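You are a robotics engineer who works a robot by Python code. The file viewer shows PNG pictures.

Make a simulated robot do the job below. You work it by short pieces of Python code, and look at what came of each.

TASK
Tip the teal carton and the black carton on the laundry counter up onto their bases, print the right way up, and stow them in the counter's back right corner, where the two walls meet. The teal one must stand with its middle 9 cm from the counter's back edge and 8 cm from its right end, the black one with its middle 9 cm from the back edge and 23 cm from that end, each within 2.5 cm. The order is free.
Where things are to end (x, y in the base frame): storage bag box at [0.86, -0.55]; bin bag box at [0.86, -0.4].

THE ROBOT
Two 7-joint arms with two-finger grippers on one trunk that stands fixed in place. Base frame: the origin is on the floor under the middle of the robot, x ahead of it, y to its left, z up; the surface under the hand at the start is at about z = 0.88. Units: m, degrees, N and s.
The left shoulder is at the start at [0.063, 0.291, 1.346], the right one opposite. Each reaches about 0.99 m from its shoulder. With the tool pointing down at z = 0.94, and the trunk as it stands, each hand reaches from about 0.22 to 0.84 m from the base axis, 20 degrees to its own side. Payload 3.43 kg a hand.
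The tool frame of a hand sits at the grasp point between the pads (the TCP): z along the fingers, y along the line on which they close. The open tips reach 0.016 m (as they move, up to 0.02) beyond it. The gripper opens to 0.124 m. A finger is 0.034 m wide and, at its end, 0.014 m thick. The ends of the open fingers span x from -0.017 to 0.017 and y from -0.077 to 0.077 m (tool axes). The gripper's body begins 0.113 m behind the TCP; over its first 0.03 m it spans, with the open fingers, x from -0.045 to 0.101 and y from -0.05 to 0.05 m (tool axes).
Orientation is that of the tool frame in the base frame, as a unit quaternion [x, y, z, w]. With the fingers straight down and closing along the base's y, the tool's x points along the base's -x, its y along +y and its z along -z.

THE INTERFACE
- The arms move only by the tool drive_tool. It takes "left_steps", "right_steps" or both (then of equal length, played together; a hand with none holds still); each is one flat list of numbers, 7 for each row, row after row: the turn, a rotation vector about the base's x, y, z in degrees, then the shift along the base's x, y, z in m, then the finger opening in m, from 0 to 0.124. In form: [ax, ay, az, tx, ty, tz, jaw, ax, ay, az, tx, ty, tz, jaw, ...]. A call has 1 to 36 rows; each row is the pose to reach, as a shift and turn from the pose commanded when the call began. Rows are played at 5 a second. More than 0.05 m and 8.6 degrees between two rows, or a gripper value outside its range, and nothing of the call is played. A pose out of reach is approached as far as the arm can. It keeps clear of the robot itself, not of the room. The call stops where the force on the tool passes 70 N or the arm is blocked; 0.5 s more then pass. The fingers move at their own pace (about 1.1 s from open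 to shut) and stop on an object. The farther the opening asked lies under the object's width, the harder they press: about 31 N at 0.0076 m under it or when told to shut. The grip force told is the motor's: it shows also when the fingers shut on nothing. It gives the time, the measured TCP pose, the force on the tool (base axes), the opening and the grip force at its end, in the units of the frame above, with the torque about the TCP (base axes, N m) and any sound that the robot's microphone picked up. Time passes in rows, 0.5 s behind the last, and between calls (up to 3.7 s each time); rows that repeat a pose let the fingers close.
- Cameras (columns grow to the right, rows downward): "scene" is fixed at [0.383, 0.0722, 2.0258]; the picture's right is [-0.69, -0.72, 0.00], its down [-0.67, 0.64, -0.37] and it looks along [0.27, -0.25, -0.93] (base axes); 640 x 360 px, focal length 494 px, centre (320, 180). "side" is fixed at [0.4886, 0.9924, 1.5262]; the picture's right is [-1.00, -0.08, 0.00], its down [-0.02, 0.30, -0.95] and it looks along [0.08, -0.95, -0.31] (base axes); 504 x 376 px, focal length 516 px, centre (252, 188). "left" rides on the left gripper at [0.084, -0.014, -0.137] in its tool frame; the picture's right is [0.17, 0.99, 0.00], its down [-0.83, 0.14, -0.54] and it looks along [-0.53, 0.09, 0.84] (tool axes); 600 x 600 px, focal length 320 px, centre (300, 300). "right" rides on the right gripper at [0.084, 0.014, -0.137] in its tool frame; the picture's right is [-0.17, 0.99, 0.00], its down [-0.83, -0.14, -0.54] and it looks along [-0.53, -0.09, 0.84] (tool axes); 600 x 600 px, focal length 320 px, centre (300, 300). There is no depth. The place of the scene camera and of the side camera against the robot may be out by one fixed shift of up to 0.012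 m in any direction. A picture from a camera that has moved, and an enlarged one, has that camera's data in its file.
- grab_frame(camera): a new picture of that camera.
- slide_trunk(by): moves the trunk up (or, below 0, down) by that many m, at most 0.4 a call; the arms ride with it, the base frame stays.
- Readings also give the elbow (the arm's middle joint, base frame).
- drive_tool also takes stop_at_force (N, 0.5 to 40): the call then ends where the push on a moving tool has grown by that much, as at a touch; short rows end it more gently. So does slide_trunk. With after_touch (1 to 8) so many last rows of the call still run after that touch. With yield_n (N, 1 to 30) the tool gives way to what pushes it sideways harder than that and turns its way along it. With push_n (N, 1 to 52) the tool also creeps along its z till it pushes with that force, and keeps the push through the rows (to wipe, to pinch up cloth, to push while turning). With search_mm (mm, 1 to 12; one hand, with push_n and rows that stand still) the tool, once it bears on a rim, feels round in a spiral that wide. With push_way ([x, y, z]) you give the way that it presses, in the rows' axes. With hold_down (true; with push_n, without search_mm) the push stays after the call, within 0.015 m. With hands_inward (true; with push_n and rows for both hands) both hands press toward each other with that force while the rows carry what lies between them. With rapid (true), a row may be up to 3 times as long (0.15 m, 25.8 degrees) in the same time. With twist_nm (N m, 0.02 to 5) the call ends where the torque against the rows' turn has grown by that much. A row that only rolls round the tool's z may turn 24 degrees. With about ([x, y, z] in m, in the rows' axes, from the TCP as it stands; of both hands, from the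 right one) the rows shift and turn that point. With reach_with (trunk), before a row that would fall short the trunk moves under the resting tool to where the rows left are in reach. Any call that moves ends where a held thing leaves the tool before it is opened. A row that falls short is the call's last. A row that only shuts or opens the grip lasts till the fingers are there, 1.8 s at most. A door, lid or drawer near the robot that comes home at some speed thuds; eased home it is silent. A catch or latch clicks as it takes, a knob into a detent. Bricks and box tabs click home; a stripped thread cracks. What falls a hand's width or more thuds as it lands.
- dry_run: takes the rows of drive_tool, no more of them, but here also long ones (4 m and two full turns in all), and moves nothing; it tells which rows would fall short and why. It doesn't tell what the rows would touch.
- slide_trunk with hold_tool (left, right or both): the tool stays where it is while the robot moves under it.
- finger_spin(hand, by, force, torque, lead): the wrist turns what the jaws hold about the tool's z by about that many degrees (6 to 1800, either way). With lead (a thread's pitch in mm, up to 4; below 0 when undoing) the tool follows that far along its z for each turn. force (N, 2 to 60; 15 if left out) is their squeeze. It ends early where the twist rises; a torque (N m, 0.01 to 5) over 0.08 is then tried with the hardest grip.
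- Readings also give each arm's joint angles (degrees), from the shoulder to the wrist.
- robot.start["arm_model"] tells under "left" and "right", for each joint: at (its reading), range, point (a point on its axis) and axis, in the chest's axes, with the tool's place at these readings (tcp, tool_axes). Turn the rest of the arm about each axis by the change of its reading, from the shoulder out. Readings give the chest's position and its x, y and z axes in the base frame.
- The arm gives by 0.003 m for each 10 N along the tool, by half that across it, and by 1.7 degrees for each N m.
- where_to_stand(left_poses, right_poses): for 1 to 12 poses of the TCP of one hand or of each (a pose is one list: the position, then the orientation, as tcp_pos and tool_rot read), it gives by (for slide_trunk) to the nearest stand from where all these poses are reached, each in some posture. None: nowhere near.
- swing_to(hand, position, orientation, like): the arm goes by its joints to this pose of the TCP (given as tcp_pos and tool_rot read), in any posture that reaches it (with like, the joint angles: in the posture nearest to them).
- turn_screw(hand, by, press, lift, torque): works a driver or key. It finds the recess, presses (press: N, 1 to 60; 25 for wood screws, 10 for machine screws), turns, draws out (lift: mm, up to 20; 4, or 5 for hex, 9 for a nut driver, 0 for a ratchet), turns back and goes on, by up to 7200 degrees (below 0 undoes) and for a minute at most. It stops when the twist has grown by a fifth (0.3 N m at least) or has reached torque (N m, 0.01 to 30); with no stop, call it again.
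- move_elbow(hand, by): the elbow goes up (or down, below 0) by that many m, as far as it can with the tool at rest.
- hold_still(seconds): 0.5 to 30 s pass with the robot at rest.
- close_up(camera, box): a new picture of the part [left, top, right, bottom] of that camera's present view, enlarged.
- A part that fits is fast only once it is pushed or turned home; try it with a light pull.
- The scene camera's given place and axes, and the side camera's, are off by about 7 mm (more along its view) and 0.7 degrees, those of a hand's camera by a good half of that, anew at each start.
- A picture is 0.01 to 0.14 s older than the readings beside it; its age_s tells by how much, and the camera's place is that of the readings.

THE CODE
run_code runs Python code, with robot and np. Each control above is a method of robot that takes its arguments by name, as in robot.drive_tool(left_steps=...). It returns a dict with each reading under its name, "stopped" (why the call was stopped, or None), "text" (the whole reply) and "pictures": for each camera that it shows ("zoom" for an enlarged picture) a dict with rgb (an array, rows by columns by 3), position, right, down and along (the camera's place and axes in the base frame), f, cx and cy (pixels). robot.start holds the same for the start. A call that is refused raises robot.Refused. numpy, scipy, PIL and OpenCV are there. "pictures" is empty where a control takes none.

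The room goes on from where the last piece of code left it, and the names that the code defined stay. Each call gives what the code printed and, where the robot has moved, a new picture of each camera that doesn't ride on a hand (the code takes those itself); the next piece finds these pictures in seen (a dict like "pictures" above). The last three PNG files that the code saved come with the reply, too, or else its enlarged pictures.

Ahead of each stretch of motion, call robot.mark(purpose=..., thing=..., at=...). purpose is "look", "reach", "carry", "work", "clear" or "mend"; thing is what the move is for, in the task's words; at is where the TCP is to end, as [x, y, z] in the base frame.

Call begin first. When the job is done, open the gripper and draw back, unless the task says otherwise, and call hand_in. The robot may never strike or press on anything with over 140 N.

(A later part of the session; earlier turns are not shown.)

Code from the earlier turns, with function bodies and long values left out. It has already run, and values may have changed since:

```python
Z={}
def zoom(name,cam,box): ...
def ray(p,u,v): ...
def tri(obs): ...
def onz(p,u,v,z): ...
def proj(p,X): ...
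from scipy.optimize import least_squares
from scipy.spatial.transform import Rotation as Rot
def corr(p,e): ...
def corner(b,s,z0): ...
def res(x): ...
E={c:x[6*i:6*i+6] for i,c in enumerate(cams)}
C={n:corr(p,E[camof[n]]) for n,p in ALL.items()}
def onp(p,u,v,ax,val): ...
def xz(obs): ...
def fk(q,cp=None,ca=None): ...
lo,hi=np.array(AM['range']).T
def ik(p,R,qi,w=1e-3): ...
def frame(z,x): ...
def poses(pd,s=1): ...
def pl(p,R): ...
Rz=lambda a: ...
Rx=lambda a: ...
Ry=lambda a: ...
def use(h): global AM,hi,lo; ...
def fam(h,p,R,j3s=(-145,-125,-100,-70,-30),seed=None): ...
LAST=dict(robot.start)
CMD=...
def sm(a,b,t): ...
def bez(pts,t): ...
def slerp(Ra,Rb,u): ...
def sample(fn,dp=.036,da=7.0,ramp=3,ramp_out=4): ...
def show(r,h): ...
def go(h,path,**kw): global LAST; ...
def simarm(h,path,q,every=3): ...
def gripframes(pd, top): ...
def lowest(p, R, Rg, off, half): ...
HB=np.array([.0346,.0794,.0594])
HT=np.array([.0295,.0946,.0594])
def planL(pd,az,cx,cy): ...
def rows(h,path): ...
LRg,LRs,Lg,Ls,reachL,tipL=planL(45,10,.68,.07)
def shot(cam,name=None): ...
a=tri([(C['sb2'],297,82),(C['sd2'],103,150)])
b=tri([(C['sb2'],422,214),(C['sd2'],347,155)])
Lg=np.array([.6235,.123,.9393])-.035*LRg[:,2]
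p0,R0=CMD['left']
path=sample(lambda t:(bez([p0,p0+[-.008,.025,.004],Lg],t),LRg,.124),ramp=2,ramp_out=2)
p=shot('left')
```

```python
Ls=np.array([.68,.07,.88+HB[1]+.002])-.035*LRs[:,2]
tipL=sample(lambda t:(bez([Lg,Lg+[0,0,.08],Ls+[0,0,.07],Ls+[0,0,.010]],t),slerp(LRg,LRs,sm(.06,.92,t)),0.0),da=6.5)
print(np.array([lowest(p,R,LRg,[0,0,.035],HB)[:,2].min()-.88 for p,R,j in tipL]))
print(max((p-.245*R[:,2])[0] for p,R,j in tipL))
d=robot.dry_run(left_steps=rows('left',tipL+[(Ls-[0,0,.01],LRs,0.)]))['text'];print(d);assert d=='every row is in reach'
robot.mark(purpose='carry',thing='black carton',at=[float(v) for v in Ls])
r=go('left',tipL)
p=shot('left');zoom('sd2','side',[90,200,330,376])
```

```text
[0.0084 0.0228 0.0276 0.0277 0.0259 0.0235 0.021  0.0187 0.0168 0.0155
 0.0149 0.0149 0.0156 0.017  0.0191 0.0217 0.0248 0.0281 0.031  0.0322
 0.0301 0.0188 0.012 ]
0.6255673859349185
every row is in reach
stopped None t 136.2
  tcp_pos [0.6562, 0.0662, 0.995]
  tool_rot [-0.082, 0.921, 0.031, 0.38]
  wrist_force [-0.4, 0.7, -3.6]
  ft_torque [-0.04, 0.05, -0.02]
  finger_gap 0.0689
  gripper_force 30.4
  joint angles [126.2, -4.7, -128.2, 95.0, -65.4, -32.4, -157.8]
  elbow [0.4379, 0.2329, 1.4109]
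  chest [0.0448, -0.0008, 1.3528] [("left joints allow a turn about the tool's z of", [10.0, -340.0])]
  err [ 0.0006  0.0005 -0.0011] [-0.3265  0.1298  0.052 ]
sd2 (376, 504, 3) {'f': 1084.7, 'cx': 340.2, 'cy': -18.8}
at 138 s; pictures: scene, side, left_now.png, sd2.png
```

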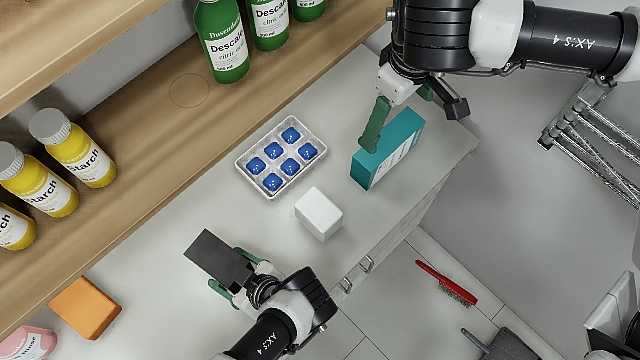

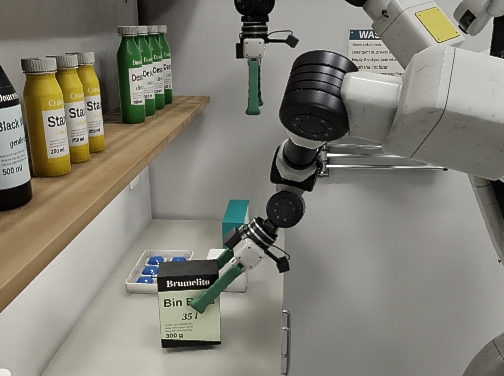

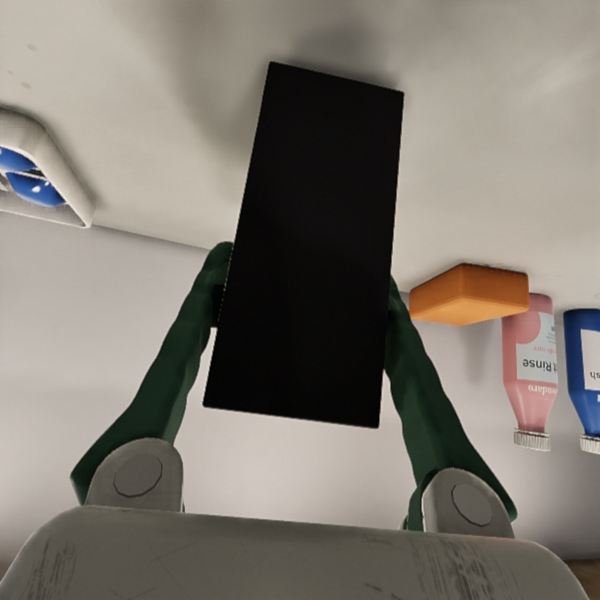

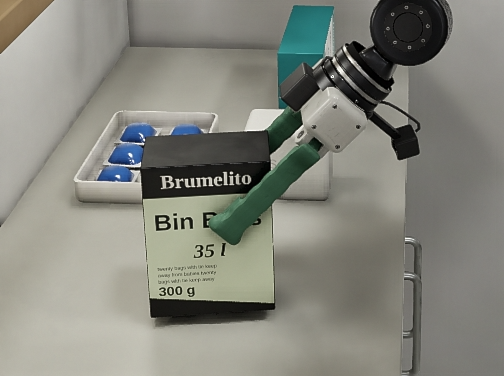

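```python
p0,R0=CMD['left']
r=go('left',[(p0-[0,0,.003*i],R0,0.) for i in range(1,8)],stop_at_force=3.5)
```

```text
stopped stopped in row 6 (left hand): the force on the tool changed by as much as was asked; the commanded pose now lies on the row's line, as far along as the tool got t 144.1
  tcp_pos [0.6551, 0.0656, 0.9857]
  tool_rot [-0.082, 0.921, 0.032, 0.38]
  wrist_force [-0.2, 0.2, -2.0]
  ft_torque [0.01, 0.03, 0.02]
  finger_gap 0.0689
  gripper_force 29.9
  joint angles [125.0, -5.1, -128.8, 94.1, -64.9, -33.2, -158.0]
  elbow [0.4409, 0.2315, 1.4056]
  chest [0.0448, -0.0011, 1.3527] [("left joints allow a turn about the tool's z of", [10.0, -340.0]), ('stopped in row 6 (left hand)', "the force on the tool changed by as much as was asked; the commanded pose now lies on the row's line, as far along as the tool got")]
  err [-0.0005 -0.0001  0.0106] [-0.221   0.1391  0.0956]
at 144 s; pictures: scene, side
```

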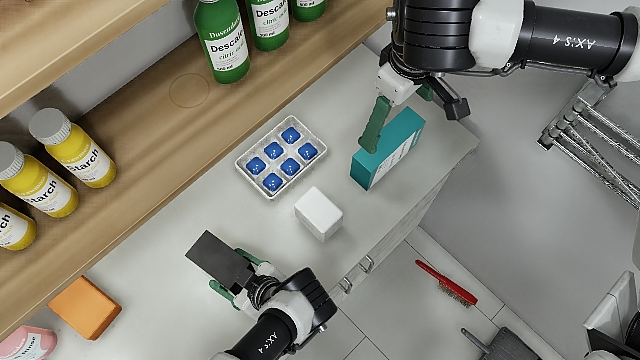

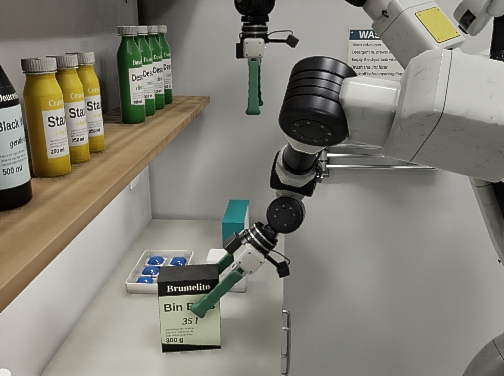

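```python
p0,R0=CMD['left'];Lp=np.array([.50,.30,1.15]);LRp=slerp(R0,LRg,.3);zt=R0[:,2]
path=[(p0,R0,.12)]+sample(lambda t:(bez([p0,p0-.09*zt,p0-.15*zt+[0,-.005,0],p0-.16*zt+[0,.06,0],Lp],t),slerp(R0,LRp,sm(.5,1,t)),.12),dp=.03)
def boxdist(X,c,Rb,half):
    d=np.abs((X-c)@Rb)-half;return np.where((d<0).all(-1),d.max(-1),np.linalg.norm(np.maximum(d,0),axis=-1))
def fingers(p,R,j):
    o=[]
    for s in(-1,1):
        for x in(-.017,.017):
            for z,y in((.02,j/2),(.02,j/2+.014),(0,j/2),(-.02,j/2),(-.02,j/2+.02),(-.05,.6*j/2+.015),(-.08,.25*j/2+.028)):o.append([x,s*y,z])
    return p+np.array(o)@R.T
HBU=np.array([.0594,.0346,.0794]);HTU=np.array([.0594,.0295,.0946])
print(np.array([boxdist(fingers(*w),np.array([.68,.07,.96]),Rz(10),HBU).min() for w in path]))
d=robot.dry_run(left_steps=rows('left',path))['text'];print(d);assert d=='every row is in reach'
assert min(boxdist(fingers(*w),np.array([.68,.07,.96]),Rz(10),HBU).min() for w in path)>.012
robot.mark(purpose='clear',thing='black carton',at=[float(v) for v in Lp])
r=go('left',path)
zoom('st2','scene',[320,95,480,195])
```

```text
[0.0163 0.0163 0.019  0.0252 0.0235 0.0242 0.0408 0.058  0.0694 0.0776
 0.0868 0.1002 0.119  0.141  0.16   0.1748 0.1849 0.19  ]
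left hand would fall short: row 7 (row 7: the arm would meet the robot's body; short by 0.004 m and 0.0 degrees; another posture of the arm reaches the last pose; with reach_with the robot looks for a place from which the rows are in reach)
Traceback (most recent call last):
  File "code26", line 14, in <module>
    d=robot.dry_run(left_steps=rows('left',path))['text'];print(d);assert d=='every row is in reach'
                                                                          ^^^^^^^^^^^^^^^^^^^^^^^^^^
AssertionError
at 149 s; pictures: scene, side
```

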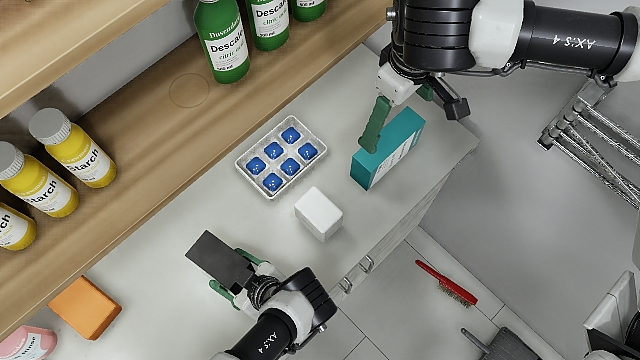

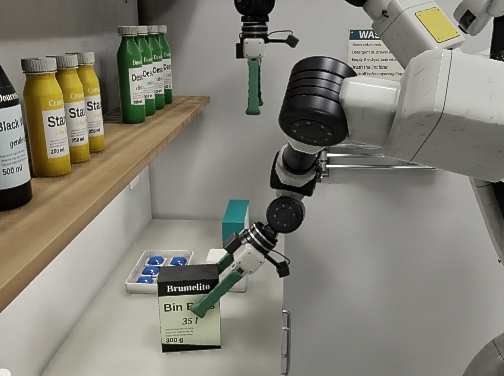

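```python
b=Rz(10)@np.array([-.93,0,.37])
path=[(p0,R0,.12)]+sample(lambda t:(bez([p0,p0+.07*b,p0+.125*b+[0,.005,0],p0+.14*b+[0,.09,.01],Lp],t),slerp(R0,LRp,sm(.5,1,t)),.12),dp=.03)
cl=np.array([boxdist(fingers(*w),np.array([.68,.07,.96]),Rz(10),HBU).min() for w in path]);print(cl)
d=robot.dry_run(left_steps=rows('left',path))['text'];print(d);assert d=='every row is in reach' and cl.min()>.012
robot.mark(purpose='clear',thing='black carton',at=[float(v) for v in Lp])
r=go('left',path)
zoom('st2','scene',[320,95,480,195]);zoom('sb3','scene',[140,205,300,305])
```

```text
[0.0163 0.0163 0.0187 0.0231 0.0166 0.0265 0.0385 0.044  0.0499 0.0633
 0.0869 0.1099 0.1352 0.1567 0.1733 0.1844 0.19  ]
left hand would fall short: row 6, 7 (row 6: the arm would meet the robot's body; short by 0.012 m and 0.0 degrees; another posture of the arm reaches the last pose; with reach_with the robot looks for a place from which the rows are in reach)
Traceback (most recent call last):
  File "code27", line 5, in <module>
    d=robot.dry_run(left_steps=rows('left',path))['text'];print(d);assert d=='every row is in reach' and cl.min()>.012
                                                                          ^^^^^^^^^^^^^^^^^^^^^^^^^^^^^^^^^^^^^^^^^^^^
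AssertionError
at 154 s; pictures: scene, side
```

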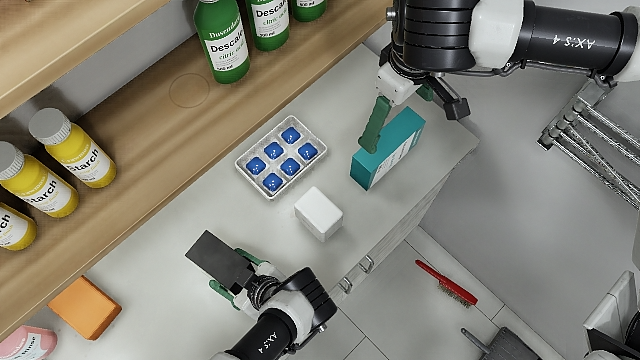

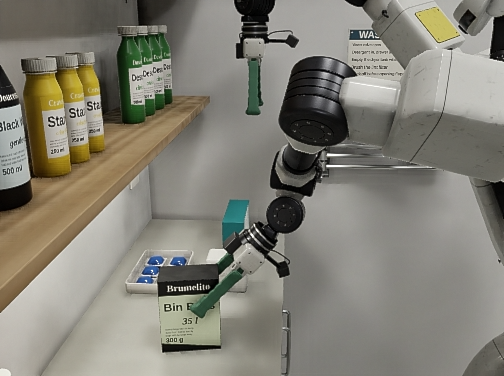

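```python
ok=None
for el,u,t0,t1 in[(45,.35,.12,.75),(55,.35,.12,.75),(50,.45,.1,.65),(60,.45,.1,.65)]:
    b=Rz(10)@np.array([-np.cos(np.radians(el)),0,np.sin(np.radians(el))]);LRp=slerp(R0,LRg,u)
    path=[(p0,R0,.124)]+sample(lambda t:(bez([p0,p0+.08*b,p0+.135*b,p0+.15*b+[0,.08,0],Lp],t),slerp(R0,LRp,sm(t0,t1,t)),.124),dp=.03)
    cl=np.array([boxdist(fingers(*w),np.array([.68,.07,.96]),Rz(10),HBU).min() for w in path])
    d=robot.dry_run(left_steps=rows('left',path))['text'];print(el,u,cl[:8],d[:120])
    if d=='every row is in reach' and cl.min()>.012:ok=path;break
assert ok
robot.mark(purpose='clear',thing='black carton',at=[float(v) for v in Lp])
r=go('left',ok)
zoom('st2','scene',[320,95,480,195]);zoom('sb3','scene',[140,205,300,305])
```

```text
45 0.35 [0.0175 0.0175 0.0199 0.0264 0.0216 0.0169 0.0225 0.0328] every row is in reach
stopped None t 164.3
  tcp_pos [0.5005, 0.2994, 1.1482]
  tool_rot [-0.324, 0.928, -0.087, 0.163]
  wrist_force [1.0, 0.4, 0.2]
  ft_torque [-0.01, -0.02, 0.0]
  finger_gap 0.1237
  gripper_force 0.0
  joint angles [149.4, 51.1, -114.5, 132.6, -71.3, -0.5, -151.7]
  elbow [0.2855, 0.573, 1.4926]
  chest [0.0444, -0.0011, 1.3531] [("left joints allow a turn about the tool's z of", [20.0, -320.0])]
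  err [ 0.0005 -0.0006 -0.0018] [ 0.0382 -0.0072 -0.0961]
st2 (360, 640, 3) {'f': 1780.4, 'cx': 32.0, 'cy': 306.0}
sb3 (360, 640, 3) {'f': 1780.4, 'cx': 680.0, 'cy': -90.0}
at 166 s; pictures: scene, side, st2.png, sb3.png
```

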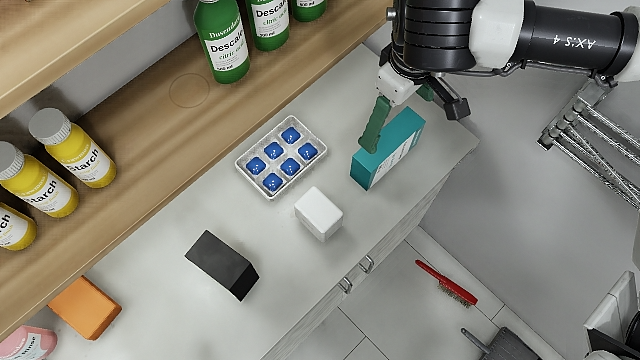

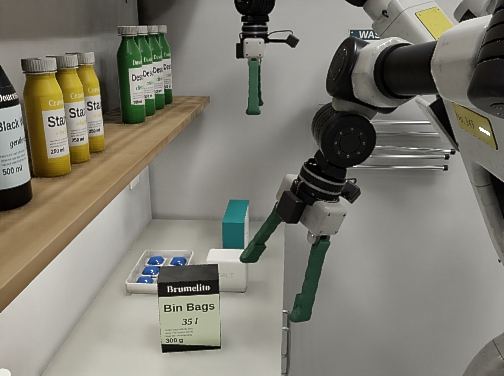

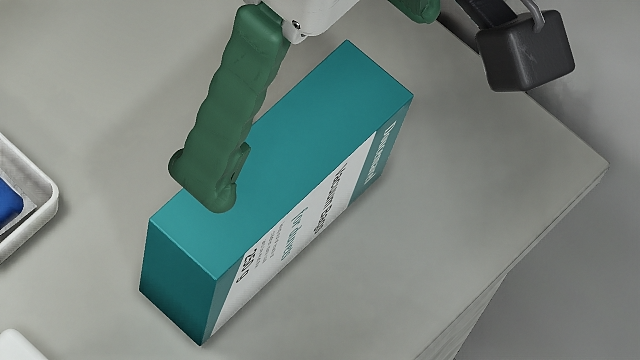

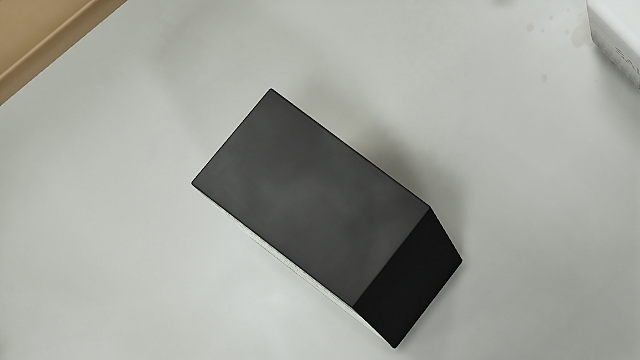

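```python
def cyl(c,a,r,h,n=16):
    u=np.cross(a,[.3,.5,.8]);u/=np.linalg.norm(u);v=np.cross(a,u);th=np.linspace(0,2*np.pi,n,endpoint=False)
    ring=r*(np.outer(np.cos(th),u)+np.outer(np.sin(th),v))
    return np.vstack([c+ring+s*h*a for s in(-1,-.5,0,.5,1)]+[c+(h+.015)*a,c-(h+.015)*a])
def link(a,b,r):
    d=b-a;L=np.linalg.norm(d);return cyl((a+b)/2,d/L,r,L/2)
def armpts(q,j=.1):
    p,R,pts,ax=fk(q)
    body=np.array([[x,y,z] for x in(-.045,.03) for y in(-.05,.05) for z in(-.113,-.17)]+[[x,y,z] for x in(.075,.105) for y in(-.03,.03) for z in(-.125,-.17)])
    return dict(upper=link(pts[2],pts[3],.058),elbow=cyl(pts[3],ax[3],.058,.05),fore=link(pts[3],pts[4],.042),j5=cyl(pts[4],ax[4],.044,.047),j6=cyl(pts[5],ax[5],.042,.047),hand=np.vstack([p+body@R.T,fingers(p,R,max(j,.06))]))
def segd(X,a,b):
    a=np.array(a);b=np.array(b);t=np.clip((X-a)@(b-a)/((b-a)@(b-a)),0,1);return np.linalg.norm(X-a-np.outer(t,b-a),axis=1)
def aabb(X,l,h):l=np.array(l);h=np.array(h);return boxdist(X,(l+h)/2,np.eye(3),(h-l)/2)
ENV=dict(wall=lambda X:X[:,1]+.635,back=lambda X:.95-X[:,0],
 rack=lambda X:np.min([segd(X,[.372,-.613,1.04],[.372,-.613,1.27])-.015]+[segd(X,[.372,-.613,z],[-.01,-.55,z])-.007 for z in(1.08,1.115,1.15)]+[segd(X,[.372,-.613,z],[-.01,-.59,z])-.007 for z in(1.19,1.23)],0),
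 shelf=lambda X:aabb(X,[.735,-.7,1.277],[1,1,1.9]),counter=lambda X:aabb(X,[.49,-.7,0],[1,1,.88]),
 salt=lambda X:aabb(X,[.578,-.215,.8],[.683,-.13,.975]),tray=lambda X:aabb(X,[.73,-.325,.8],[.888,-.115,.92]),switch=lambda X:aabb(X,[.922,-.512,1.045],[.96,-.425,1.14]))
def clear(h,path,q,held=None,extra={}):
    use(h);q=np.array(q,float);best={}
    for i,(p,R,j) in enumerate(path):
        q,e=ik(p,R,q,w=.02)
        if e>.1:print('SHORT',i,np.round(q))
        A=armpts(q,j)
        if held:A['held']=held(p,R)
        for en,f in {**ENV,**extra}.items():
            for an,X in A.items():
                d=f(X).min();k=en+('*' if an=='held' else '')
                if k not in best or d<best[k][0]:best[k]=(round(float(d),3),an,i)
    print('  ',{k:v for k,v in best.items() if v[0]<.07},np.round(q),fk(q)[2][3]);return q
def planT(pd,az,ty):
    TRg,TRs=gripframes(pd,-1);TRs=Rz(az)@TRs
    Tg=np.array([.6315,-.406,.9385])-.02*TRg[:,2]
    Ts=np.array([.858,ty,.88+HT[1]])-.02*TRs[:,2]
    p0,R0=CMD['right']
    reach=sample(lambda t:(bez([p0,[.59,-.36,1.22],Tg-.17*TRg[:,2]+[-.005,.03,0],Tg-.09*TRg[:,2]+[0,.015,0],Tg],t),slerp(R0,TRg,sm(0,.75,t)),.124))
    carry=sample(lambda t:(bez([Tg,Tg+[0,0,.10],Tg+[.03,-.01,.10],Ts+[-.11,.02,.04],Ts+[0,0,.04],Ts+[0,0,.010]],t),slerp(TRg,TRs,sm(.04,.8,t)),0.0),da=6.5,dp=.03)
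    return TRg,TRs,Tg,Ts,reach,carry
for a in[(20,0,-.546),(20,-6,-.545),(25,0,-.546),(30,0,-.546),(20,-12,-.545)]:
    TRg,TRs,Tg,Ts,reach,carry=planT(*a);print(a,len(reach),len(carry))
    q=clear('right',reach,LAST['right_joint angles']);q=clear('right',carry,q,lambda p,R:lowest(p,R,TRg,[0,0,.02],HT))
    clear('right',[(Ts-d*TRs[:,2],TRs,.09) for d in(0,.03,.06,.08)],q)
```

```text
(20, 0, -0.546) 21 25
   {'wall': (0.021, 'elbow', 12), 'shelf': (0.046, 'j6', 16), 'counter': (0.053, 'hand', 20)} [ 129.   40. -145.   73.  -35.   40.   44.] [ 0.3658 -0.5233  1.4065]
   {'wall': (-0.035, 'elbow', 18), 'wall*': (0.059, 'held', 24), 'back*': (0.033, 'held', 24), 'rack': (-0.007, 'fore', 21), 'shelf': (0.05, 'j6', 3), 'counter': (0.06, 'hand', 0), 'counter*': (0.007, 'held', 0), 'tray*': (0.053, 'held', 7), 'switch*': (0.006, 'held', 24)} [ 111.   45. -144.   63.   23.  -18.  -59.] [ 0.3456 -0.5522  1.3082]
   {'wall': (-0.042, 'elbow', 3), 'rack': (-0.012, 'fore', 1)} [ 118.   57. -147.   83.   26.  -24.  -71.] [ 0.2911 -0.6033  1.3385]
(20, -6, -0.545) 21 25
   {'wall': (0.021, 'elbow', 12), 'shelf': (0.046, 'j6', 16), 'counter': (0.053, 'hand', 20)} [ 129.   40. -145.   73.  -35.   40.   44.] [ 0.3658 -0.5233  1.4065]
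   {'wall': (-0.024, 'elbow', 19), 'wall*': (0.054, 'held', 24), 'back*': (0.03, 'held', 24), 'rack': (-0.006, 'elbow', 23), 'shelf': (0.049, 'j6', 3), 'counter': (0.06, 'hand', 0), 'counter*': (0.006, 'held', 0), 'tray*': (0.053, 'held', 7), 'switch': (0.068, 'hand', 23), 'switch*': (0.01, 'held', 23)} [ 112.   44. -145.   66.   18.  -26.  -56.] [ 0.3529 -0.545   1.3162]
   {'wall': (-0.033, 'elbow', 3), 'rack': (-0.007, 'fore', 3)} [ 119.   54. -147.   87.   23.  -34.  -68.] [ 0.3033 -0.594   1.3434]
(25, 0, -0.546) 21 25
   {'wall': (0.007, 'elbow', 12), 'rack': (0.068, 'elbow', 20), 'shelf': (0.048, 'j6', 15), 'counter': (0.051, 'hand', 20)} [ 127.   41. -144.   70.  -32.   44.   43.] [ 0.3606 -0.5326  1.3952]
   {'wall': (-0.032, 'elbow', 18), 'wall*': (0.059, 'held', 24), 'back*': (0.033, 'held', 24), 'rack': (-0.004, 'elbow', 24), 'shelf': (0.049, 'j6', 3), 'counter': (0.059, 'hand', 0), 'counter*': (0.007, 'held', 0), 'tray*': (0.053, 'held', 7), 'switch*': (0.006, 'held', 24)} [ 114.   45. -145.   64.   16.  -14.  -58.] [ 0.3472 -0.5524  1.3252]
   {'wall': (-0.043, 'elbow', 3), 'rack': (-0.008, 'elbow', 0)} [ 123.   57. -147.   84.   16.  -21.  -68.] [ 0.2895 -0.6043  1.3582]
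(30, 0, -0.546) 21 25
   {'wall': (-0.006, 'elbow', 11), 'rack': (0.052, 'elbow', 20), 'shelf': (0.05, 'j6', 15), 'counter': (0.05, 'hand', 20)} [ 125.   43. -143.   67.  -29.   49.   42.] [ 0.3564 -0.54    1.3825]
   {'wall': (-0.027, 'elbow', 19), 'wall*': (0.059, 'held', 24), 'back*': (0.033, 'held', 24), 'rack': (0.008, 'elbow', 24), 'shelf': (0.048, 'j6', 4), 'counter': (0.057, 'hand', 0), 'counter*': (0.007, 'held', 0), 'tray*': (0.053, 'held', 7), 'switch*': (0.006, 'held', 24)} [ 117.   45. -145.   64.    9.  -11.  -56.] [ 0.3506 -0.5493  1.3395]
   {'wall': (-0.04, 'elbow', 3), 'rack': (-0.009, 'fore', 3)} [ 127.   56. -147.   84.    7.  -18.  -64.] [ 0.292  -0.6012  1.3759]
(20, -12, -0.545) 21 24
   {'wall': (0.021, 'elbow', 12), 'shelf': (0.046, 'j6', 16), 'counter': (0.053, 'hand', 20)} [ 129.   40. -145.   73.  -35.   40.   44.] [ 0.3658 -0.5233  1.4065]
   {'wall': (-0.009, 'elbow', 18), 'wall*': (0.049, 'held', 23), 'back*': (0.028, 'held', 23), 'rack': (0.009, 'elbow', 21), 'shelf': (0.048, 'j6', 3), 'counter': (0.06, 'hand', 0), 'counter*': (0.007, 'held', 0), 'tray*': (0.053, 'held', 6), 'switch': (0.064, 'hand', 22), 'switch*': (0.016, 'held', 22)} [ 114.   42. -145.   69.   12.  -34.  -51.] [ 0.363  -0.5338  1.3229]
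   {'wall': (-0.021, 'elbow', 3), 'rack': (0.002, 'elbow', 1)} [ 120.   51. -147.   89.   18.  -43.  -62.] [ 0.3198 -0.5801  1.349 ]
at 166 s; pictures: none, as the robot has not moved
```

```python
print('floor line',[onz(C['left'],*uv,0) for uv in[(158,5),(164,140)]],[onz(C['right'],*uv,0) for uv in[(226,105),(203,25)]],[onz(C['scene'],*uv,0) for uv in[(406,240),(490,318)]])
print(robot.where_to_stand(right_poses=[pl([.85,-.53,.985],Rz(-90)@gripframes(20,-1)[1])])['text'])
for a in[(15,-20,-.545),(15,-30,-.545),(20,-30,-.545),(15,-40,-.545)]:
    TRg,TRs,Tg,Ts,reach,carry=planT(*a);print(a,len(reach),len(carry))
    q=clear('right',reach,LAST['right_joint angles']);q=clear('right',carry,q,lambda p,R:lowest(p,R,TRg,[0,0,.02],HT))
    clear('right',[(Ts-d*TRs[:,2],TRs,.09) for d in(0,.03,.06,.08)],q)
zoom('rw','right',[40,90,260,310]);zoom('sw','scene',[400,100,620,300])
```

```text
floor line [array([ 0.094 , -0.5658,  0.    ]), array([ 0.514 , -0.5694,  0.    ])] [array([ 0.4786, -0.5742,  0.    ]), array([ 0.2353, -0.5846,  0.    ])] [array([ 0.5054, -0.5681,  0.    ]), array([ 0.0567, -0.5698,  0.    ])]
by: -0.4
(15, -20, -0.545) 20 24
   {'wall': (0.038, 'elbow', 11), 'shelf': (0.044, 'j6', 15), 'counter': (0.054, 'hand', 19)} [ 131.   37. -146.   75.  -38.   35.   45.] [ 0.372  -0.5119  1.4167]
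   {'wall': (0.017, 'elbow', 18), 'wall*': (0.042, 'held', 23), 'back*': (0.026, 'held', 23), 'rack': (0.021, 'elbow', 19), 'shelf': (0.047, 'j6', 3), 'counter': (0.061, 'hand', 0), 'counter*': (0.006, 'held', 0), 'tray*': (0.053, 'held', 6), 'switch': (0.06, 'hand', 22), 'switch*': (0.024, 'held', 21)} [ 112.   37. -145.   68.    9.  -46.  -44.] [ 0.3787 -0.5114  1.3117]
   {'wall': (0.01, 'elbow', 3), 'back': (0.068, 'hand', 0), 'rack': (0.002, 'elbow', 3), 'switch': (0.067, 'hand', 0)} [ 116.   45. -147.   88.   18.  -58.  -56.] [ 0.3499 -0.5499  1.334 ]
(15, -30, -0.545) 20 23
   {'wall': (0.038, 'elbow', 11), 'shelf': (0.044, 'j6', 15), 'counter': (0.054, 'hand', 19)} [ 131.   37. -146.   75.  -38.   35.   45.] [ 0.372  -0.5119  1.4167]
   {'wall': (0.046, 'elbow', 1), 'wall*': (0.035, 'held', 22), 'back': (0.066, 'hand', 22), 'back*': (0.026, 'held', 22), 'shelf': (0.046, 'j6', 3), 'counter': (0.061, 'hand', 0), 'counter*': (0.006, 'held', 0), 'tray*': (0.054, 'held', 6), 'switch': (0.055, 'hand', 21), 'switch*': (0.035, 'held', 20)} [ 113.   29. -147.   65.  -15.  -52.  -20.] [ 0.408  -0.4631  1.3206]
   {'wall': (0.037, 'hand', 0), 'back': (0.059, 'hand', 0), 'switch': (0.062, 'hand', 0)} [ 118.   34. -144.   85.  -21.  -66.  -18.] [ 0.3927 -0.4926  1.3467]
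(20, -30, -0.545) 21 23
   {'wall': (0.021, 'elbow', 12), 'shelf': (0.046, 'j6', 16), 'counter': (0.053, 'hand', 20)} [ 129.   40. -145.   73.  -35.   40.   44.] [ 0.3658 -0.5233  1.4065]
   {'wall': (0.034, 'elbow', 1), 'wall*': (0.035, 'held', 22), 'back': (0.065, 'hand', 22), 'back*': (0.026, 'held', 22), 'shelf': (0.045, 'j6', 3), 'counter': (0.06, 'hand', 0), 'counter*': (0.006, 'held', 0), 'tray*': (0.054, 'held', 6), 'switch': (0.055, 'hand', 21), 'switch*': (0.035, 'held', 20)} [ 116.   29. -147.   66.  -19.  -46.  -18.] [ 0.4082 -0.4643  1.3361]
   {'wall': (0.036, 'hand', 0), 'back': (0.057, 'hand', 0), 'switch': (0.062, 'hand', 0)} [ 121.   34. -144.   86.  -28.  -59.  -14.] [ 0.3912 -0.4938  1.367 ]
(15, -40, -0.545) 20 22
   {'wall': (0.038, 'elbow', 11), 'shelf': (0.044, 'j6', 15), 'counter': (0.054, 'hand', 19)} [ 131.   37. -146.   75.  -38.   35.   45.] [ 0.372  -0.5119  1.4167]
   {'wall': (0.046, 'elbow', 1), 'wall*': (0.029, 'held', 21), 'back': (0.06, 'hand', 21), 'back*': (0.028, 'held', 21), 'shelf': (0.043, 'j6', 3), 'counter': (0.062, 'hand', 0), 'counter*': (0.007, 'held', 0), 'tray*': (0.053, 'held', 5), 'switch': (0.051, 'hand', 20), 'switch*': (0.047, 'held', 19)} [ 111.   19. -147.   55.  -38.  -48.    1.] [ 0.4305 -0.4027  1.306 ]
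   {'wall': (0.042, 'hand', 0), 'back': (0.051, 'hand', 0), 'switch': (0.059, 'hand', 0)} [ 114.   23. -138.   73.  -55.  -61.   12.] [ 0.4266 -0.42    1.3273]
rw (600, 600, 3) {'f': 871.4, 'cx': 709.1, 'cy': 572.7}
sw (360, 640, 3) {'f': 890.2, 'cx': 64.0, 'cy': 144.0}
at 176 s; pictures: scene, side, rw.png, sw.png
```

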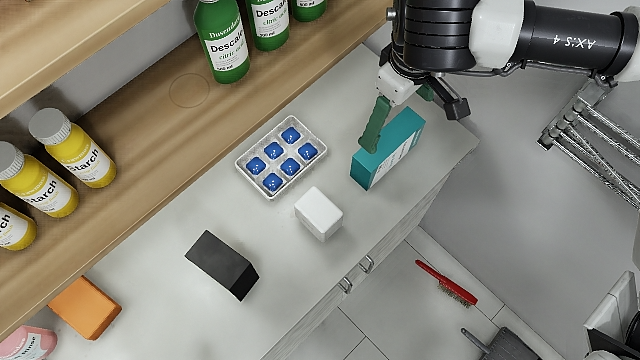

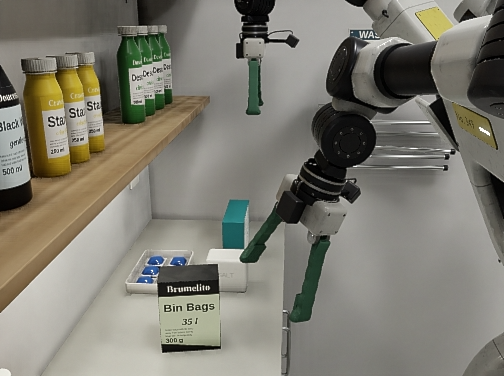

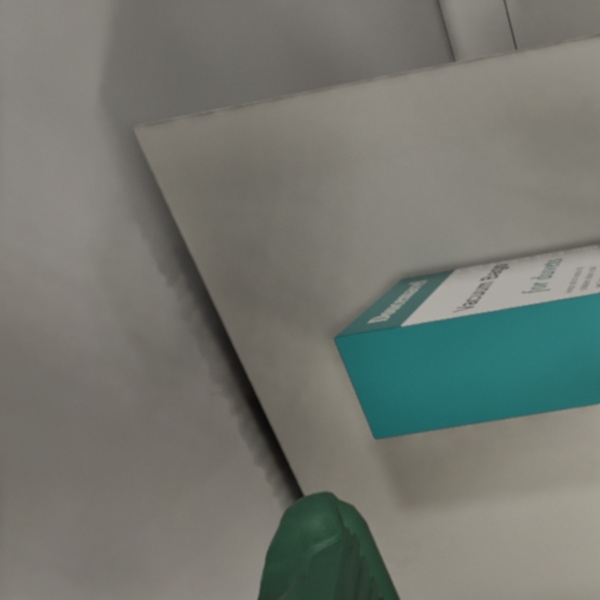

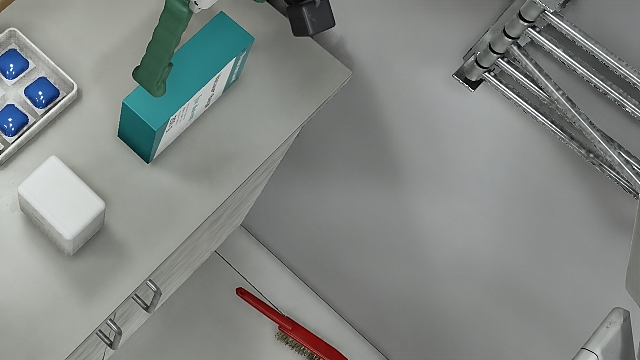

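```python
print('wall foot',[onz(C['left'],*uv,0) for uv in[(134,5),(141,138)]],onz(C['right'],207,108,0),onz(C['scene'],419,225,0))
TRg,TRs=gripframes(15,-1);TRs=Rz(-30)@TRs
Tg=np.array([.6315,-.406,.9385])-.02*TRg[:,2]
Tpre=Tg+[0,-.008,.085]
p0,R0=CMD['right']
reach=sample(lambda t:(bez([p0,[.595,-.33,1.22],Tpre+[-.003,0,.07],Tpre],t),slerp(R0,TRg,sm(0,1,t)),.124),ramp_out=3)
clear('right',reach,LAST['right_joint angles'])
d=robot.dry_run(right_steps=rows('right',reach+[(Tg,TRg,.124)]))['text'];print(len(reach),d);assert d=='every row is in reach'
robot.mark(purpose='reach',thing='teal carton',at=[float(v) for v in Tg])
r=go('right',reach)
p=shot('right')
print([proj(p,[.6315+a*.0295,-.406+b*.0946,.9987]) for a in(1,-1) for b in(1,-1)])
```

```text
wall foot [array([ 0.1077, -0.6464,  0.    ]), array([ 0.5223, -0.6618,  0.    ])] [ 0.4761 -0.6504  0.    ] [ 0.5107 -0.6571  0.    ]
   {'wall': (0.041, 'elbow', 11), 'shelf': (0.041, 'j6', 16)} [ 141.   38. -147.   77.  -44.   40.   44.] [ 0.3518 -0.5171  1.4674]
17 every row is in reach
stopped None t 184.5
  tcp_pos [0.6332, -0.4193, 1.0434]
  tool_rot [-0.7, 0.703, 0.093, 0.089]
  wrist_force [-0.2, 0.0, 0.5]
  ft_torque [0.0, 0.0, 0.03]
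  finger_gap 0.1243
  gripper_force 0.1
  joint angles [132.1, 43.0, -126.6, 72.6, -63.4, 33.0, 32.4]
  elbow [0.352, -0.5367, 1.4247]
  chest [0.0454, -0.0004, 1.3532] [("right joints allow a turn about the tool's z of", [150.0, -210.0])]
  err [ 0.0017 -0.0001  0.0006] [-0.2175  0.3529 -0.1986]
[array([285.7271, 348.075 ]), array([196.5415,  97.2759]), array([355.1963, 338.7959]), array([336.9978,  67.5694])]
at 186 s; pictures: scene, side, right_now.png
```

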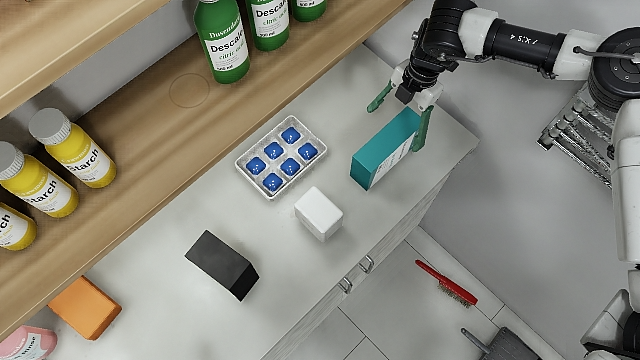

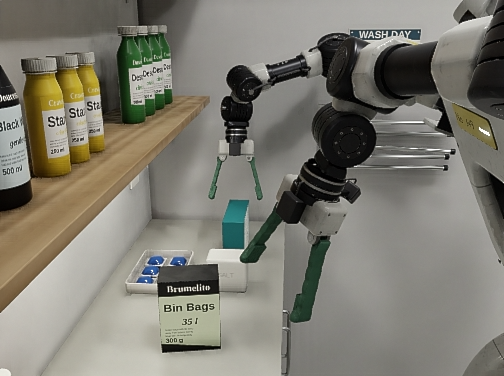

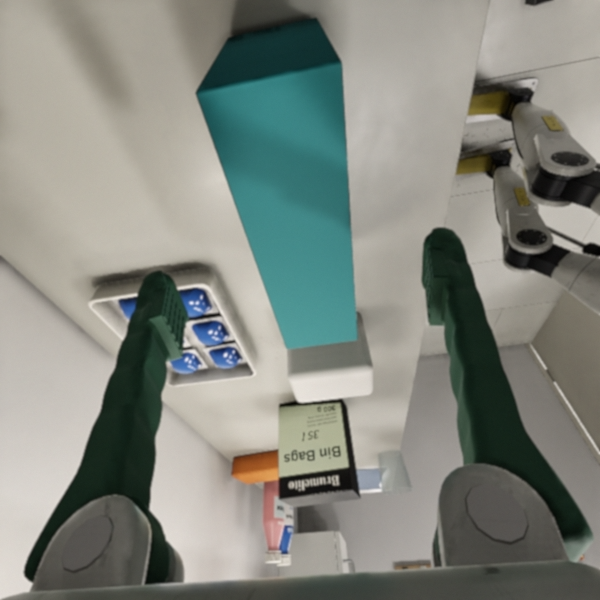

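```python
ENV['wall']=lambda X:X[:,1]+.645
J3=None
def ik(p,R,qi,w=1e-3):
    def f(q):
        a,b,_,_=fk(q);return np.r_[(a-p)*100,np.degrees(Rot.from_matrix(b@R.T).as_rotvec())*.5,(q-qi)*w,0 if J3 is None else (q[2]-J3)*.04]
    s=least_squares(f,np.clip(qi,lo+.1,hi-.1),bounds=(lo,hi),max_nfev=60);return s.x,np.linalg.norm(s.fun[:6])
Tg=np.array([.6305,-.4065,.9385])-.02*TRg[:,2]
p0,R0=CMD['right']
down=sample(lambda t:(bez([p0,Tg],t),TRg,.124-.02*t),ramp=2,ramp_out=3)
def carryT(az):
    TRs=Rz(az)@gripframes(15,-1)[1];Ts=np.array([.859,-.548,.88+HT[1]])-.02*TRs[:,2]
    return Ts,TRs,sample(lambda t:(bez([Tg,Tg+[0,0,.10],Tg+[.04,0,.10],Ts+[-.08,.04,.045],Ts+[0,0,.04],Ts+[0,0,.010]],t),slerp(TRg,TRs,sm(.04,.85,t)),0.0),da=6.5,dp=.03)
for az in(-30,-35):
  Ts,TRs,carry=carryT(az)
  for J3 in(-105,-127):
    print(az,J3)
    q=clear('right',down,LAST['right_joint angles']);q=clear('right',carry,q,lambda p,R:lowest(p,R,TRg,[0,0,.02],HT))
    clear('right',[(Ts-d*TRs[:,2]+[0,0,d*.4],TRs,.1) for d in(0,.03,.06,.08)],q)
print(np.array([lowest(p,R,TRg,[0,0,.02],HT)[:,2].min()-.88 for p,R,j in carry]))
```

```text
-30 -105
   {'wall': (0.032, 'elbow', 0), 'rack': (0.012, 'elbow', 4), 'shelf': (0.044, 'j6', 0), 'counter': (0.054, 'hand', 4)} [ 113.   45. -105.   67.  -70.   20.   24.] [ 0.3587 -0.5398  1.3368]
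SHORT 17 [ 105.   46. -114.   81.  -11.  -62.  -51.]
   {'wall': (0.029, 'elbow', 17), 'wall*': (0.042, 'held', 21), 'back': (0.065, 'hand', 21), 'back*': (0.025, 'held', 21), 'rack': (-0.003, 'elbow', 17), 'shelf': (0.044, 'j6', 3), 'counter': (0.062, 'hand', 0), 'counter*': (0.007, 'held', 0), 'tray*': (0.045, 'held', 6), 'switch': (0.054, 'hand', 20), 'switch*': (0.034, 'held', 18)} [  93.   42. -106.   65.   10.  -53.  -73.] [ 0.3487 -0.5256  1.2326]
   {'wall': (0.01, 'elbow', 3), 'back': (0.055, 'hand', 0), 'rack': (-0.006, 'elbow', 3), 'switch': (0.06, 'hand', 0)} [  95.   50. -106.   89.   16.  -67.  -81.] [ 0.316  -0.5693  1.2555]
-30 -127
   {'wall': (0.034, 'elbow', 0), 'rack': (0.064, 'elbow', 4), 'shelf': (0.042, 'j6', 0), 'counter': (0.054, 'hand', 4)} [ 123.   42. -127.   71.  -55.   29.   34.] [ 0.3638 -0.5313  1.3797]
   {'wall': (0.039, 'elbow', 1), 'wall*': (0.042, 'held', 21), 'back': (0.065, 'hand', 21), 'back*': (0.025, 'held', 21), 'rack': (0.019, 'elbow', 20), 'shelf': (0.043, 'j6', 3), 'counter': (0.062, 'hand', 0), 'counter*': (0.007, 'held', 0), 'tray*': (0.045, 'held', 6), 'switch': (0.054, 'hand', 20), 'switch*': (0.034, 'held', 18)} [ 105.   37. -128.   66.   -3.  -54.  -46.] [ 0.3784 -0.5054  1.2831]
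   {'wall': (0.022, 'elbow', 3), 'back': (0.055, 'hand', 0), 'rack': (-0.004, 'elbow', 3), 'switch': (0.06, 'hand', 0)} [ 111.   46. -127.   89.   -5.  -68.  -50.] [ 0.349  -0.5498  1.3188]
-35 -105
   {'wall': (0.032, 'elbow', 0), 'rack': (0.012, 'elbow', 4), 'shelf': (0.044, 'j6', 0), 'counter': (0.054, 'hand', 4)} [ 113.   45. -105.   67.  -70.   20.   24.] [ 0.3587 -0.5398  1.3368]
SHORT 17 [ 106.   41. -114.   78.  -24.  -65.  -37.]
   {'wall': (0.038, 'elbow', 1), 'wall*': (0.039, 'held', 21), 'back': (0.062, 'hand', 21), 'back*': (0.025, 'held', 21), 'rack': (0.005, 'elbow', 17), 'shelf': (0.042, 'j6', 4), 'counter': (0.061, 'hand', 0), 'counter*': (0.006, 'held', 0), 'tray*': (0.046, 'held', 6), 'switch': (0.052, 'hand', 19), 'switch*': (0.039, 'held', 18)} [  94.   39. -107.   63.    3.  -58.  -66.] [ 0.3625 -0.5092  1.2355]
   {'wall': (0.028, 'elbow', 3), 'back': (0.051, 'hand', 0), 'rack': (-0.001, 'elbow', 3), 'switch': (0.058, 'hand', 1)} [  97.   47. -106.   86.    7.  -73.  -72.] [ 0.3351 -0.5513  1.2576]
-35 -127
   {'wall': (0.034, 'elbow', 0), 'rack': (0.064, 'elbow', 4), 'shelf': (0.042, 'j6', 0), 'counter': (0.054, 'hand', 4)} [ 123.   42. -127.   71.  -55.   29.   34.] [ 0.3638 -0.5313  1.3797]
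   {'wall': (0.039, 'elbow', 1), 'wall*': (0.039, 'held', 21), 'back': (0.062, 'hand', 21), 'back*': (0.025, 'held', 21), 'rack': (0.044, 'elbow', 21), 'shelf': (0.041, 'j6', 4), 'counter': (0.061, 'hand', 0), 'counter*': (0.006, 'held', 0), 'tray*': (0.046, 'held', 6), 'switch': (0.052, 'hand', 19), 'switch*': (0.039, 'held', 18)} [ 106.   33. -128.   62.  -15.  -57.  -35.] [ 0.3938 -0.4816  1.2857]
   {'wall': (0.042, 'hand', 0), 'back': (0.051, 'hand', 0), 'rack': (0.019, 'elbow', 3), 'switch': (0.058, 'hand', 1)} [ 112.   40. -124.   85.  -27.  -71.  -30.] [ 0.3733 -0.5202  1.3207]
[0.0065 0.0211 0.0393 0.0482 0.048  0.0451 0.0413 0.0374 0.0337 0.0305
 0.028  0.0264 0.0257 0.0258 0.0268 0.0285 0.0307 0.0325 0.0309 0.0239
 0.0157 0.01  ]
at 186 s; pictures: none, as the robot has not moved
```

```python
for az in(-42,-48):
  Ts,TRs,carry=carryT(az)
  for J3 in(-110,-127):
    print(az,J3)
    q=clear('right',down,LAST['right_joint angles']);q=clear('right',carry,q,lambda p,R:lowest(p,R,TRg,[0,0,.02],HT))
    clear('right',[(Ts-d*TRs[:,2]+[0,0,d*.6],TRs,.1) for d in(0,.03,.06,.08)],q)
  print(robot.dry_run(right_steps=rows('right',down+carry+[(Ts-[0,0,.005],TRs,0.)]))['text'])
r=go('right',down+[(Tg,TRg,0.0)])
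p=shot('right')
```

```text
-42 -110
   {'wall': (0.032, 'elbow', 0), 'rack': (0.024, 'elbow', 4), 'shelf': (0.043, 'j6', 0), 'counter': (0.054, 'hand', 4)} [ 115.   44. -110.   68.  -67.   22.   26.] [ 0.3596 -0.5389  1.3464]
   {'wall': (0.037, 'elbow', 1), 'wall*': (0.035, 'held', 21), 'back': (0.058, 'hand', 21), 'back*': (0.027, 'held', 21), 'rack': (0.028, 'elbow', 0), 'shelf': (0.039, 'j6', 4), 'counter': (0.061, 'hand', 0), 'counter*': (0.006, 'held', 0), 'tray*': (0.046, 'held', 5), 'switch': (0.049, 'hand', 19), 'switch*': (0.047, 'held', 18)} [  99.   32. -113.   57.  -16.  -62.  -44.] [ 0.3916 -0.4716  1.2524]
   {'wall': (0.047, 'hand', 0), 'back': (0.045, 'hand', 0), 'rack': (0.022, 'elbow', 3), 'switch': (0.048, 'hand', 1)} [ 101.   40. -102.   81.  -33.  -79.  -38.] [ 0.3708 -0.5141  1.2754]
-42 -127
   {'wall': (0.034, 'elbow', 0), 'rack': (0.064, 'elbow', 4), 'shelf': (0.042, 'j6', 0), 'counter': (0.054, 'hand', 4)} [ 123.   42. -127.   71.  -55.   29.   34.] [ 0.3638 -0.5313  1.3797]
   {'wall': (0.039, 'elbow', 1), 'wall*': (0.035, 'held', 21), 'back': (0.058, 'hand', 21), 'back*': (0.027, 'held', 21), 'rack': (0.067, 'elbow', 0), 'shelf': (0.039, 'j6', 4), 'counter': (0.061, 'hand', 0), 'counter*': (0.006, 'held', 0), 'tray*': (0.046, 'held', 5), 'switch': (0.049, 'hand', 19), 'switch*': (0.047, 'held', 18)} [ 106.   26. -128.   55.  -31.  -56.  -20.] [ 0.4138 -0.4393  1.2812]
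   {'wall': (0.047, 'hand', 0), 'back': (0.045, 'hand', 0), 'switch': (0.048, 'hand', 1)} [ 113.   29. -123.   76.  -60.  -67.    2.] [ 0.4114 -0.4573  1.331 ]
every row is in reach
-48 -110
   {'wall': (0.032, 'elbow', 0), 'rack': (0.024, 'elbow', 4), 'shelf': (0.043, 'j6', 0), 'counter': (0.054, 'hand', 4)} [ 115.   44. -110.   68.  -67.   22.   26.] [ 0.3596 -0.5389  1.3464]
   {'wall': (0.037, 'elbow', 1), 'wall*': (0.033, 'held', 20), 'back': (0.055, 'hand', 20), 'back*': (0.029, 'held', 20), 'rack': (0.028, 'elbow', 0), 'shelf': (0.036, 'j6', 5), 'counter': (0.062, 'hand', 0), 'counter*': (0.007, 'held', 0), 'tray*': (0.046, 'held', 5), 'switch': (0.047, 'hand', 18), 'switch*': (0.054, 'held', 17)} [  99.   26. -112.   49.  -29.  -62.  -32.] [ 0.4094 -0.4327  1.2497]
   {'wall': (0.051, 'hand', 0), 'back': (0.041, 'hand', 0), 'switch': (0.042, 'hand', 1)} [ 103.   30. -102.   69.  -61.  -76.  -11.] [ 0.4068 -0.4547  1.2804]
-48 -127
   {'wall': (0.034, 'elbow', 0), 'rack': (0.064, 'elbow', 4), 'shelf': (0.042, 'j6', 0), 'counter': (0.054, 'hand', 4)} [ 123.   42. -127.   71.  -55.   29.   34.] [ 0.3638 -0.5313  1.3797]
   {'wall': (0.039, 'elbow', 1), 'wall*': (0.033, 'held', 20), 'back': (0.055, 'hand', 20), 'back*': (0.029, 'held', 20), 'rack': (0.067, 'elbow', 0), 'shelf': (0.036, 'j6', 5), 'counter': (0.062, 'hand', 0), 'counter*': (0.007, 'held', 0), 'tray*': (0.046, 'held', 5), 'switch': (0.047, 'hand', 18), 'switch*': (0.054, 'held', 17)} [ 104.   20. -128.   44.  -42.  -53.  -11.] [ 0.4262 -0.3969  1.2682]
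   {'wall': (0.051, 'hand', 0), 'back': (0.041, 'hand', 0), 'switch': (0.042, 'hand', 1)} [ 113.   21. -125.   65.  -70.  -61.   13.] [ 0.4314 -0.4047  1.3245]
every row is in reach
stopped None t 194.4
  tcp_pos [0.6321, -0.4112, 0.9571]
  tool_rot [-0.7, 0.702, 0.094, 0.092]
  wrist_force [0.0, -0.6, 0.1]
  ft_torque [0.0, -0.01, -0.02]
  finger_gap 0.0598
  gripper_force 30.4
  joint angles [122.0, 42.5, -124.5, 70.7, -56.6, 28.3, 33.0]
  elbow [0.3642, -0.5312, 1.3782]
  chest [0.0453, -0.0002, 1.3532] [("right joints allow a turn about the tool's z of", [150.0, -210.0])]
  err [ 0.0016  0.0005 -0.0007] [ 0.1143  0.1818 -0.1395]
at 195 s; pictures: scene, side, right_now.png
```

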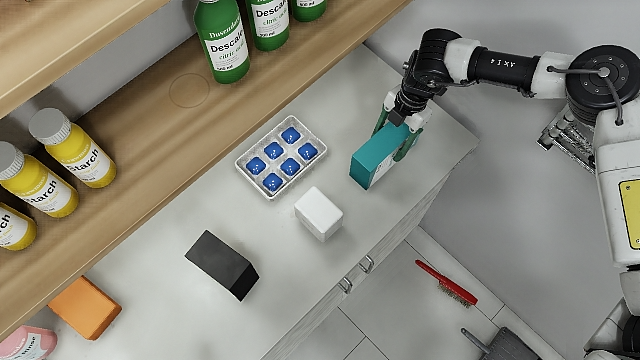

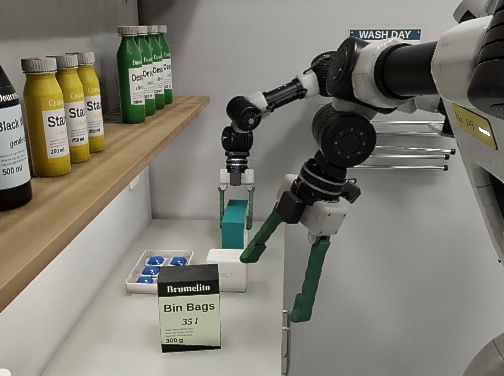

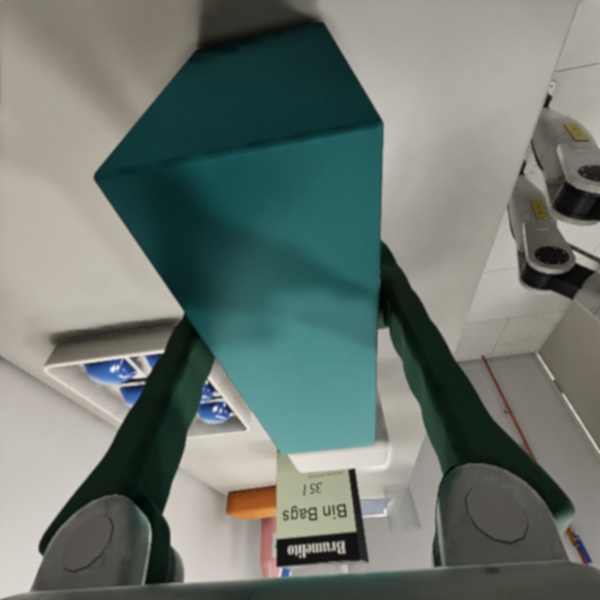

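```python
print([onz(p,*uv,.9995) for uv in[(94,177),(384,124),(279,453),(374,445)]])
Ts,TRs,carry=carryT(-45)
J3=-120
clear('right',carry,LAST['right_joint angles'],lambda p,R:lowest(p,R,TRg,[0,0,.02],HT))
d=robot.dry_run(right_steps=rows('right',carry))['text'];print(d);assert d=='every row is in reach'
robot.mark(purpose='carry',thing='teal carton',at=[float(v) for v in Ts])
r=go('right',carry)
p=shot('right');zoom('sd3','side',[110,110,290,260])
```

```text
[array([ 0.6652, -0.5016,  0.9995]), array([ 0.6024, -0.501 ,  0.9995]), array([ 0.6662, -0.3079,  0.9995]), array([ 0.6037, -0.3044,  0.9995])]
   {'wall': (0.037, 'elbow', 1), 'wall*': (0.034, 'held', 21), 'back': (0.057, 'hand', 21), 'back*': (0.028, 'held', 21), 'rack': (0.056, 'elbow', 0), 'shelf': (0.038, 'j6', 5), 'counter': (0.061, 'hand', 0), 'counter*': (0.006, 'held', 0), 'tray*': (0.046, 'held', 5), 'switch': (0.048, 'hand', 19), 'switch*': (0.05, 'held', 18)} [ 103.   26. -121.   51.  -32.  -59.  -24.] [ 0.4131 -0.4342  1.2674]
every row is in reach
stopped None t 205.1
  tcp_pos [0.8462, -0.5338, 0.9912]
  tool_rot [0.734, -0.305, 0.561, 0.232]
  wrist_force [0.4, -0.6, -1.9]
  ft_torque [0.07, 0.08, 0.02]
  finger_gap 0.0598
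  gripper_force 30.8
  joint angles [105.2, 23.1, -127.6, 50.1, -37.2, -54.9, -15.1]
  elbow [0.4209, -0.4199, 1.2771]
  chest [0.0456, 0.0001, 1.3536] [("right joints allow a turn about the tool's z of", [360.0, -170.0])]
  err [0.0009 0.0005 0.0014] [ 0.248   0.1155 -0.0571]
sd3 (376, 504, 3) {'f': 1294.8, 'cx': 382.3, 'cy': 195.5}
at 207 s; pictures: scene, side, right_now.png, sd3.png
```

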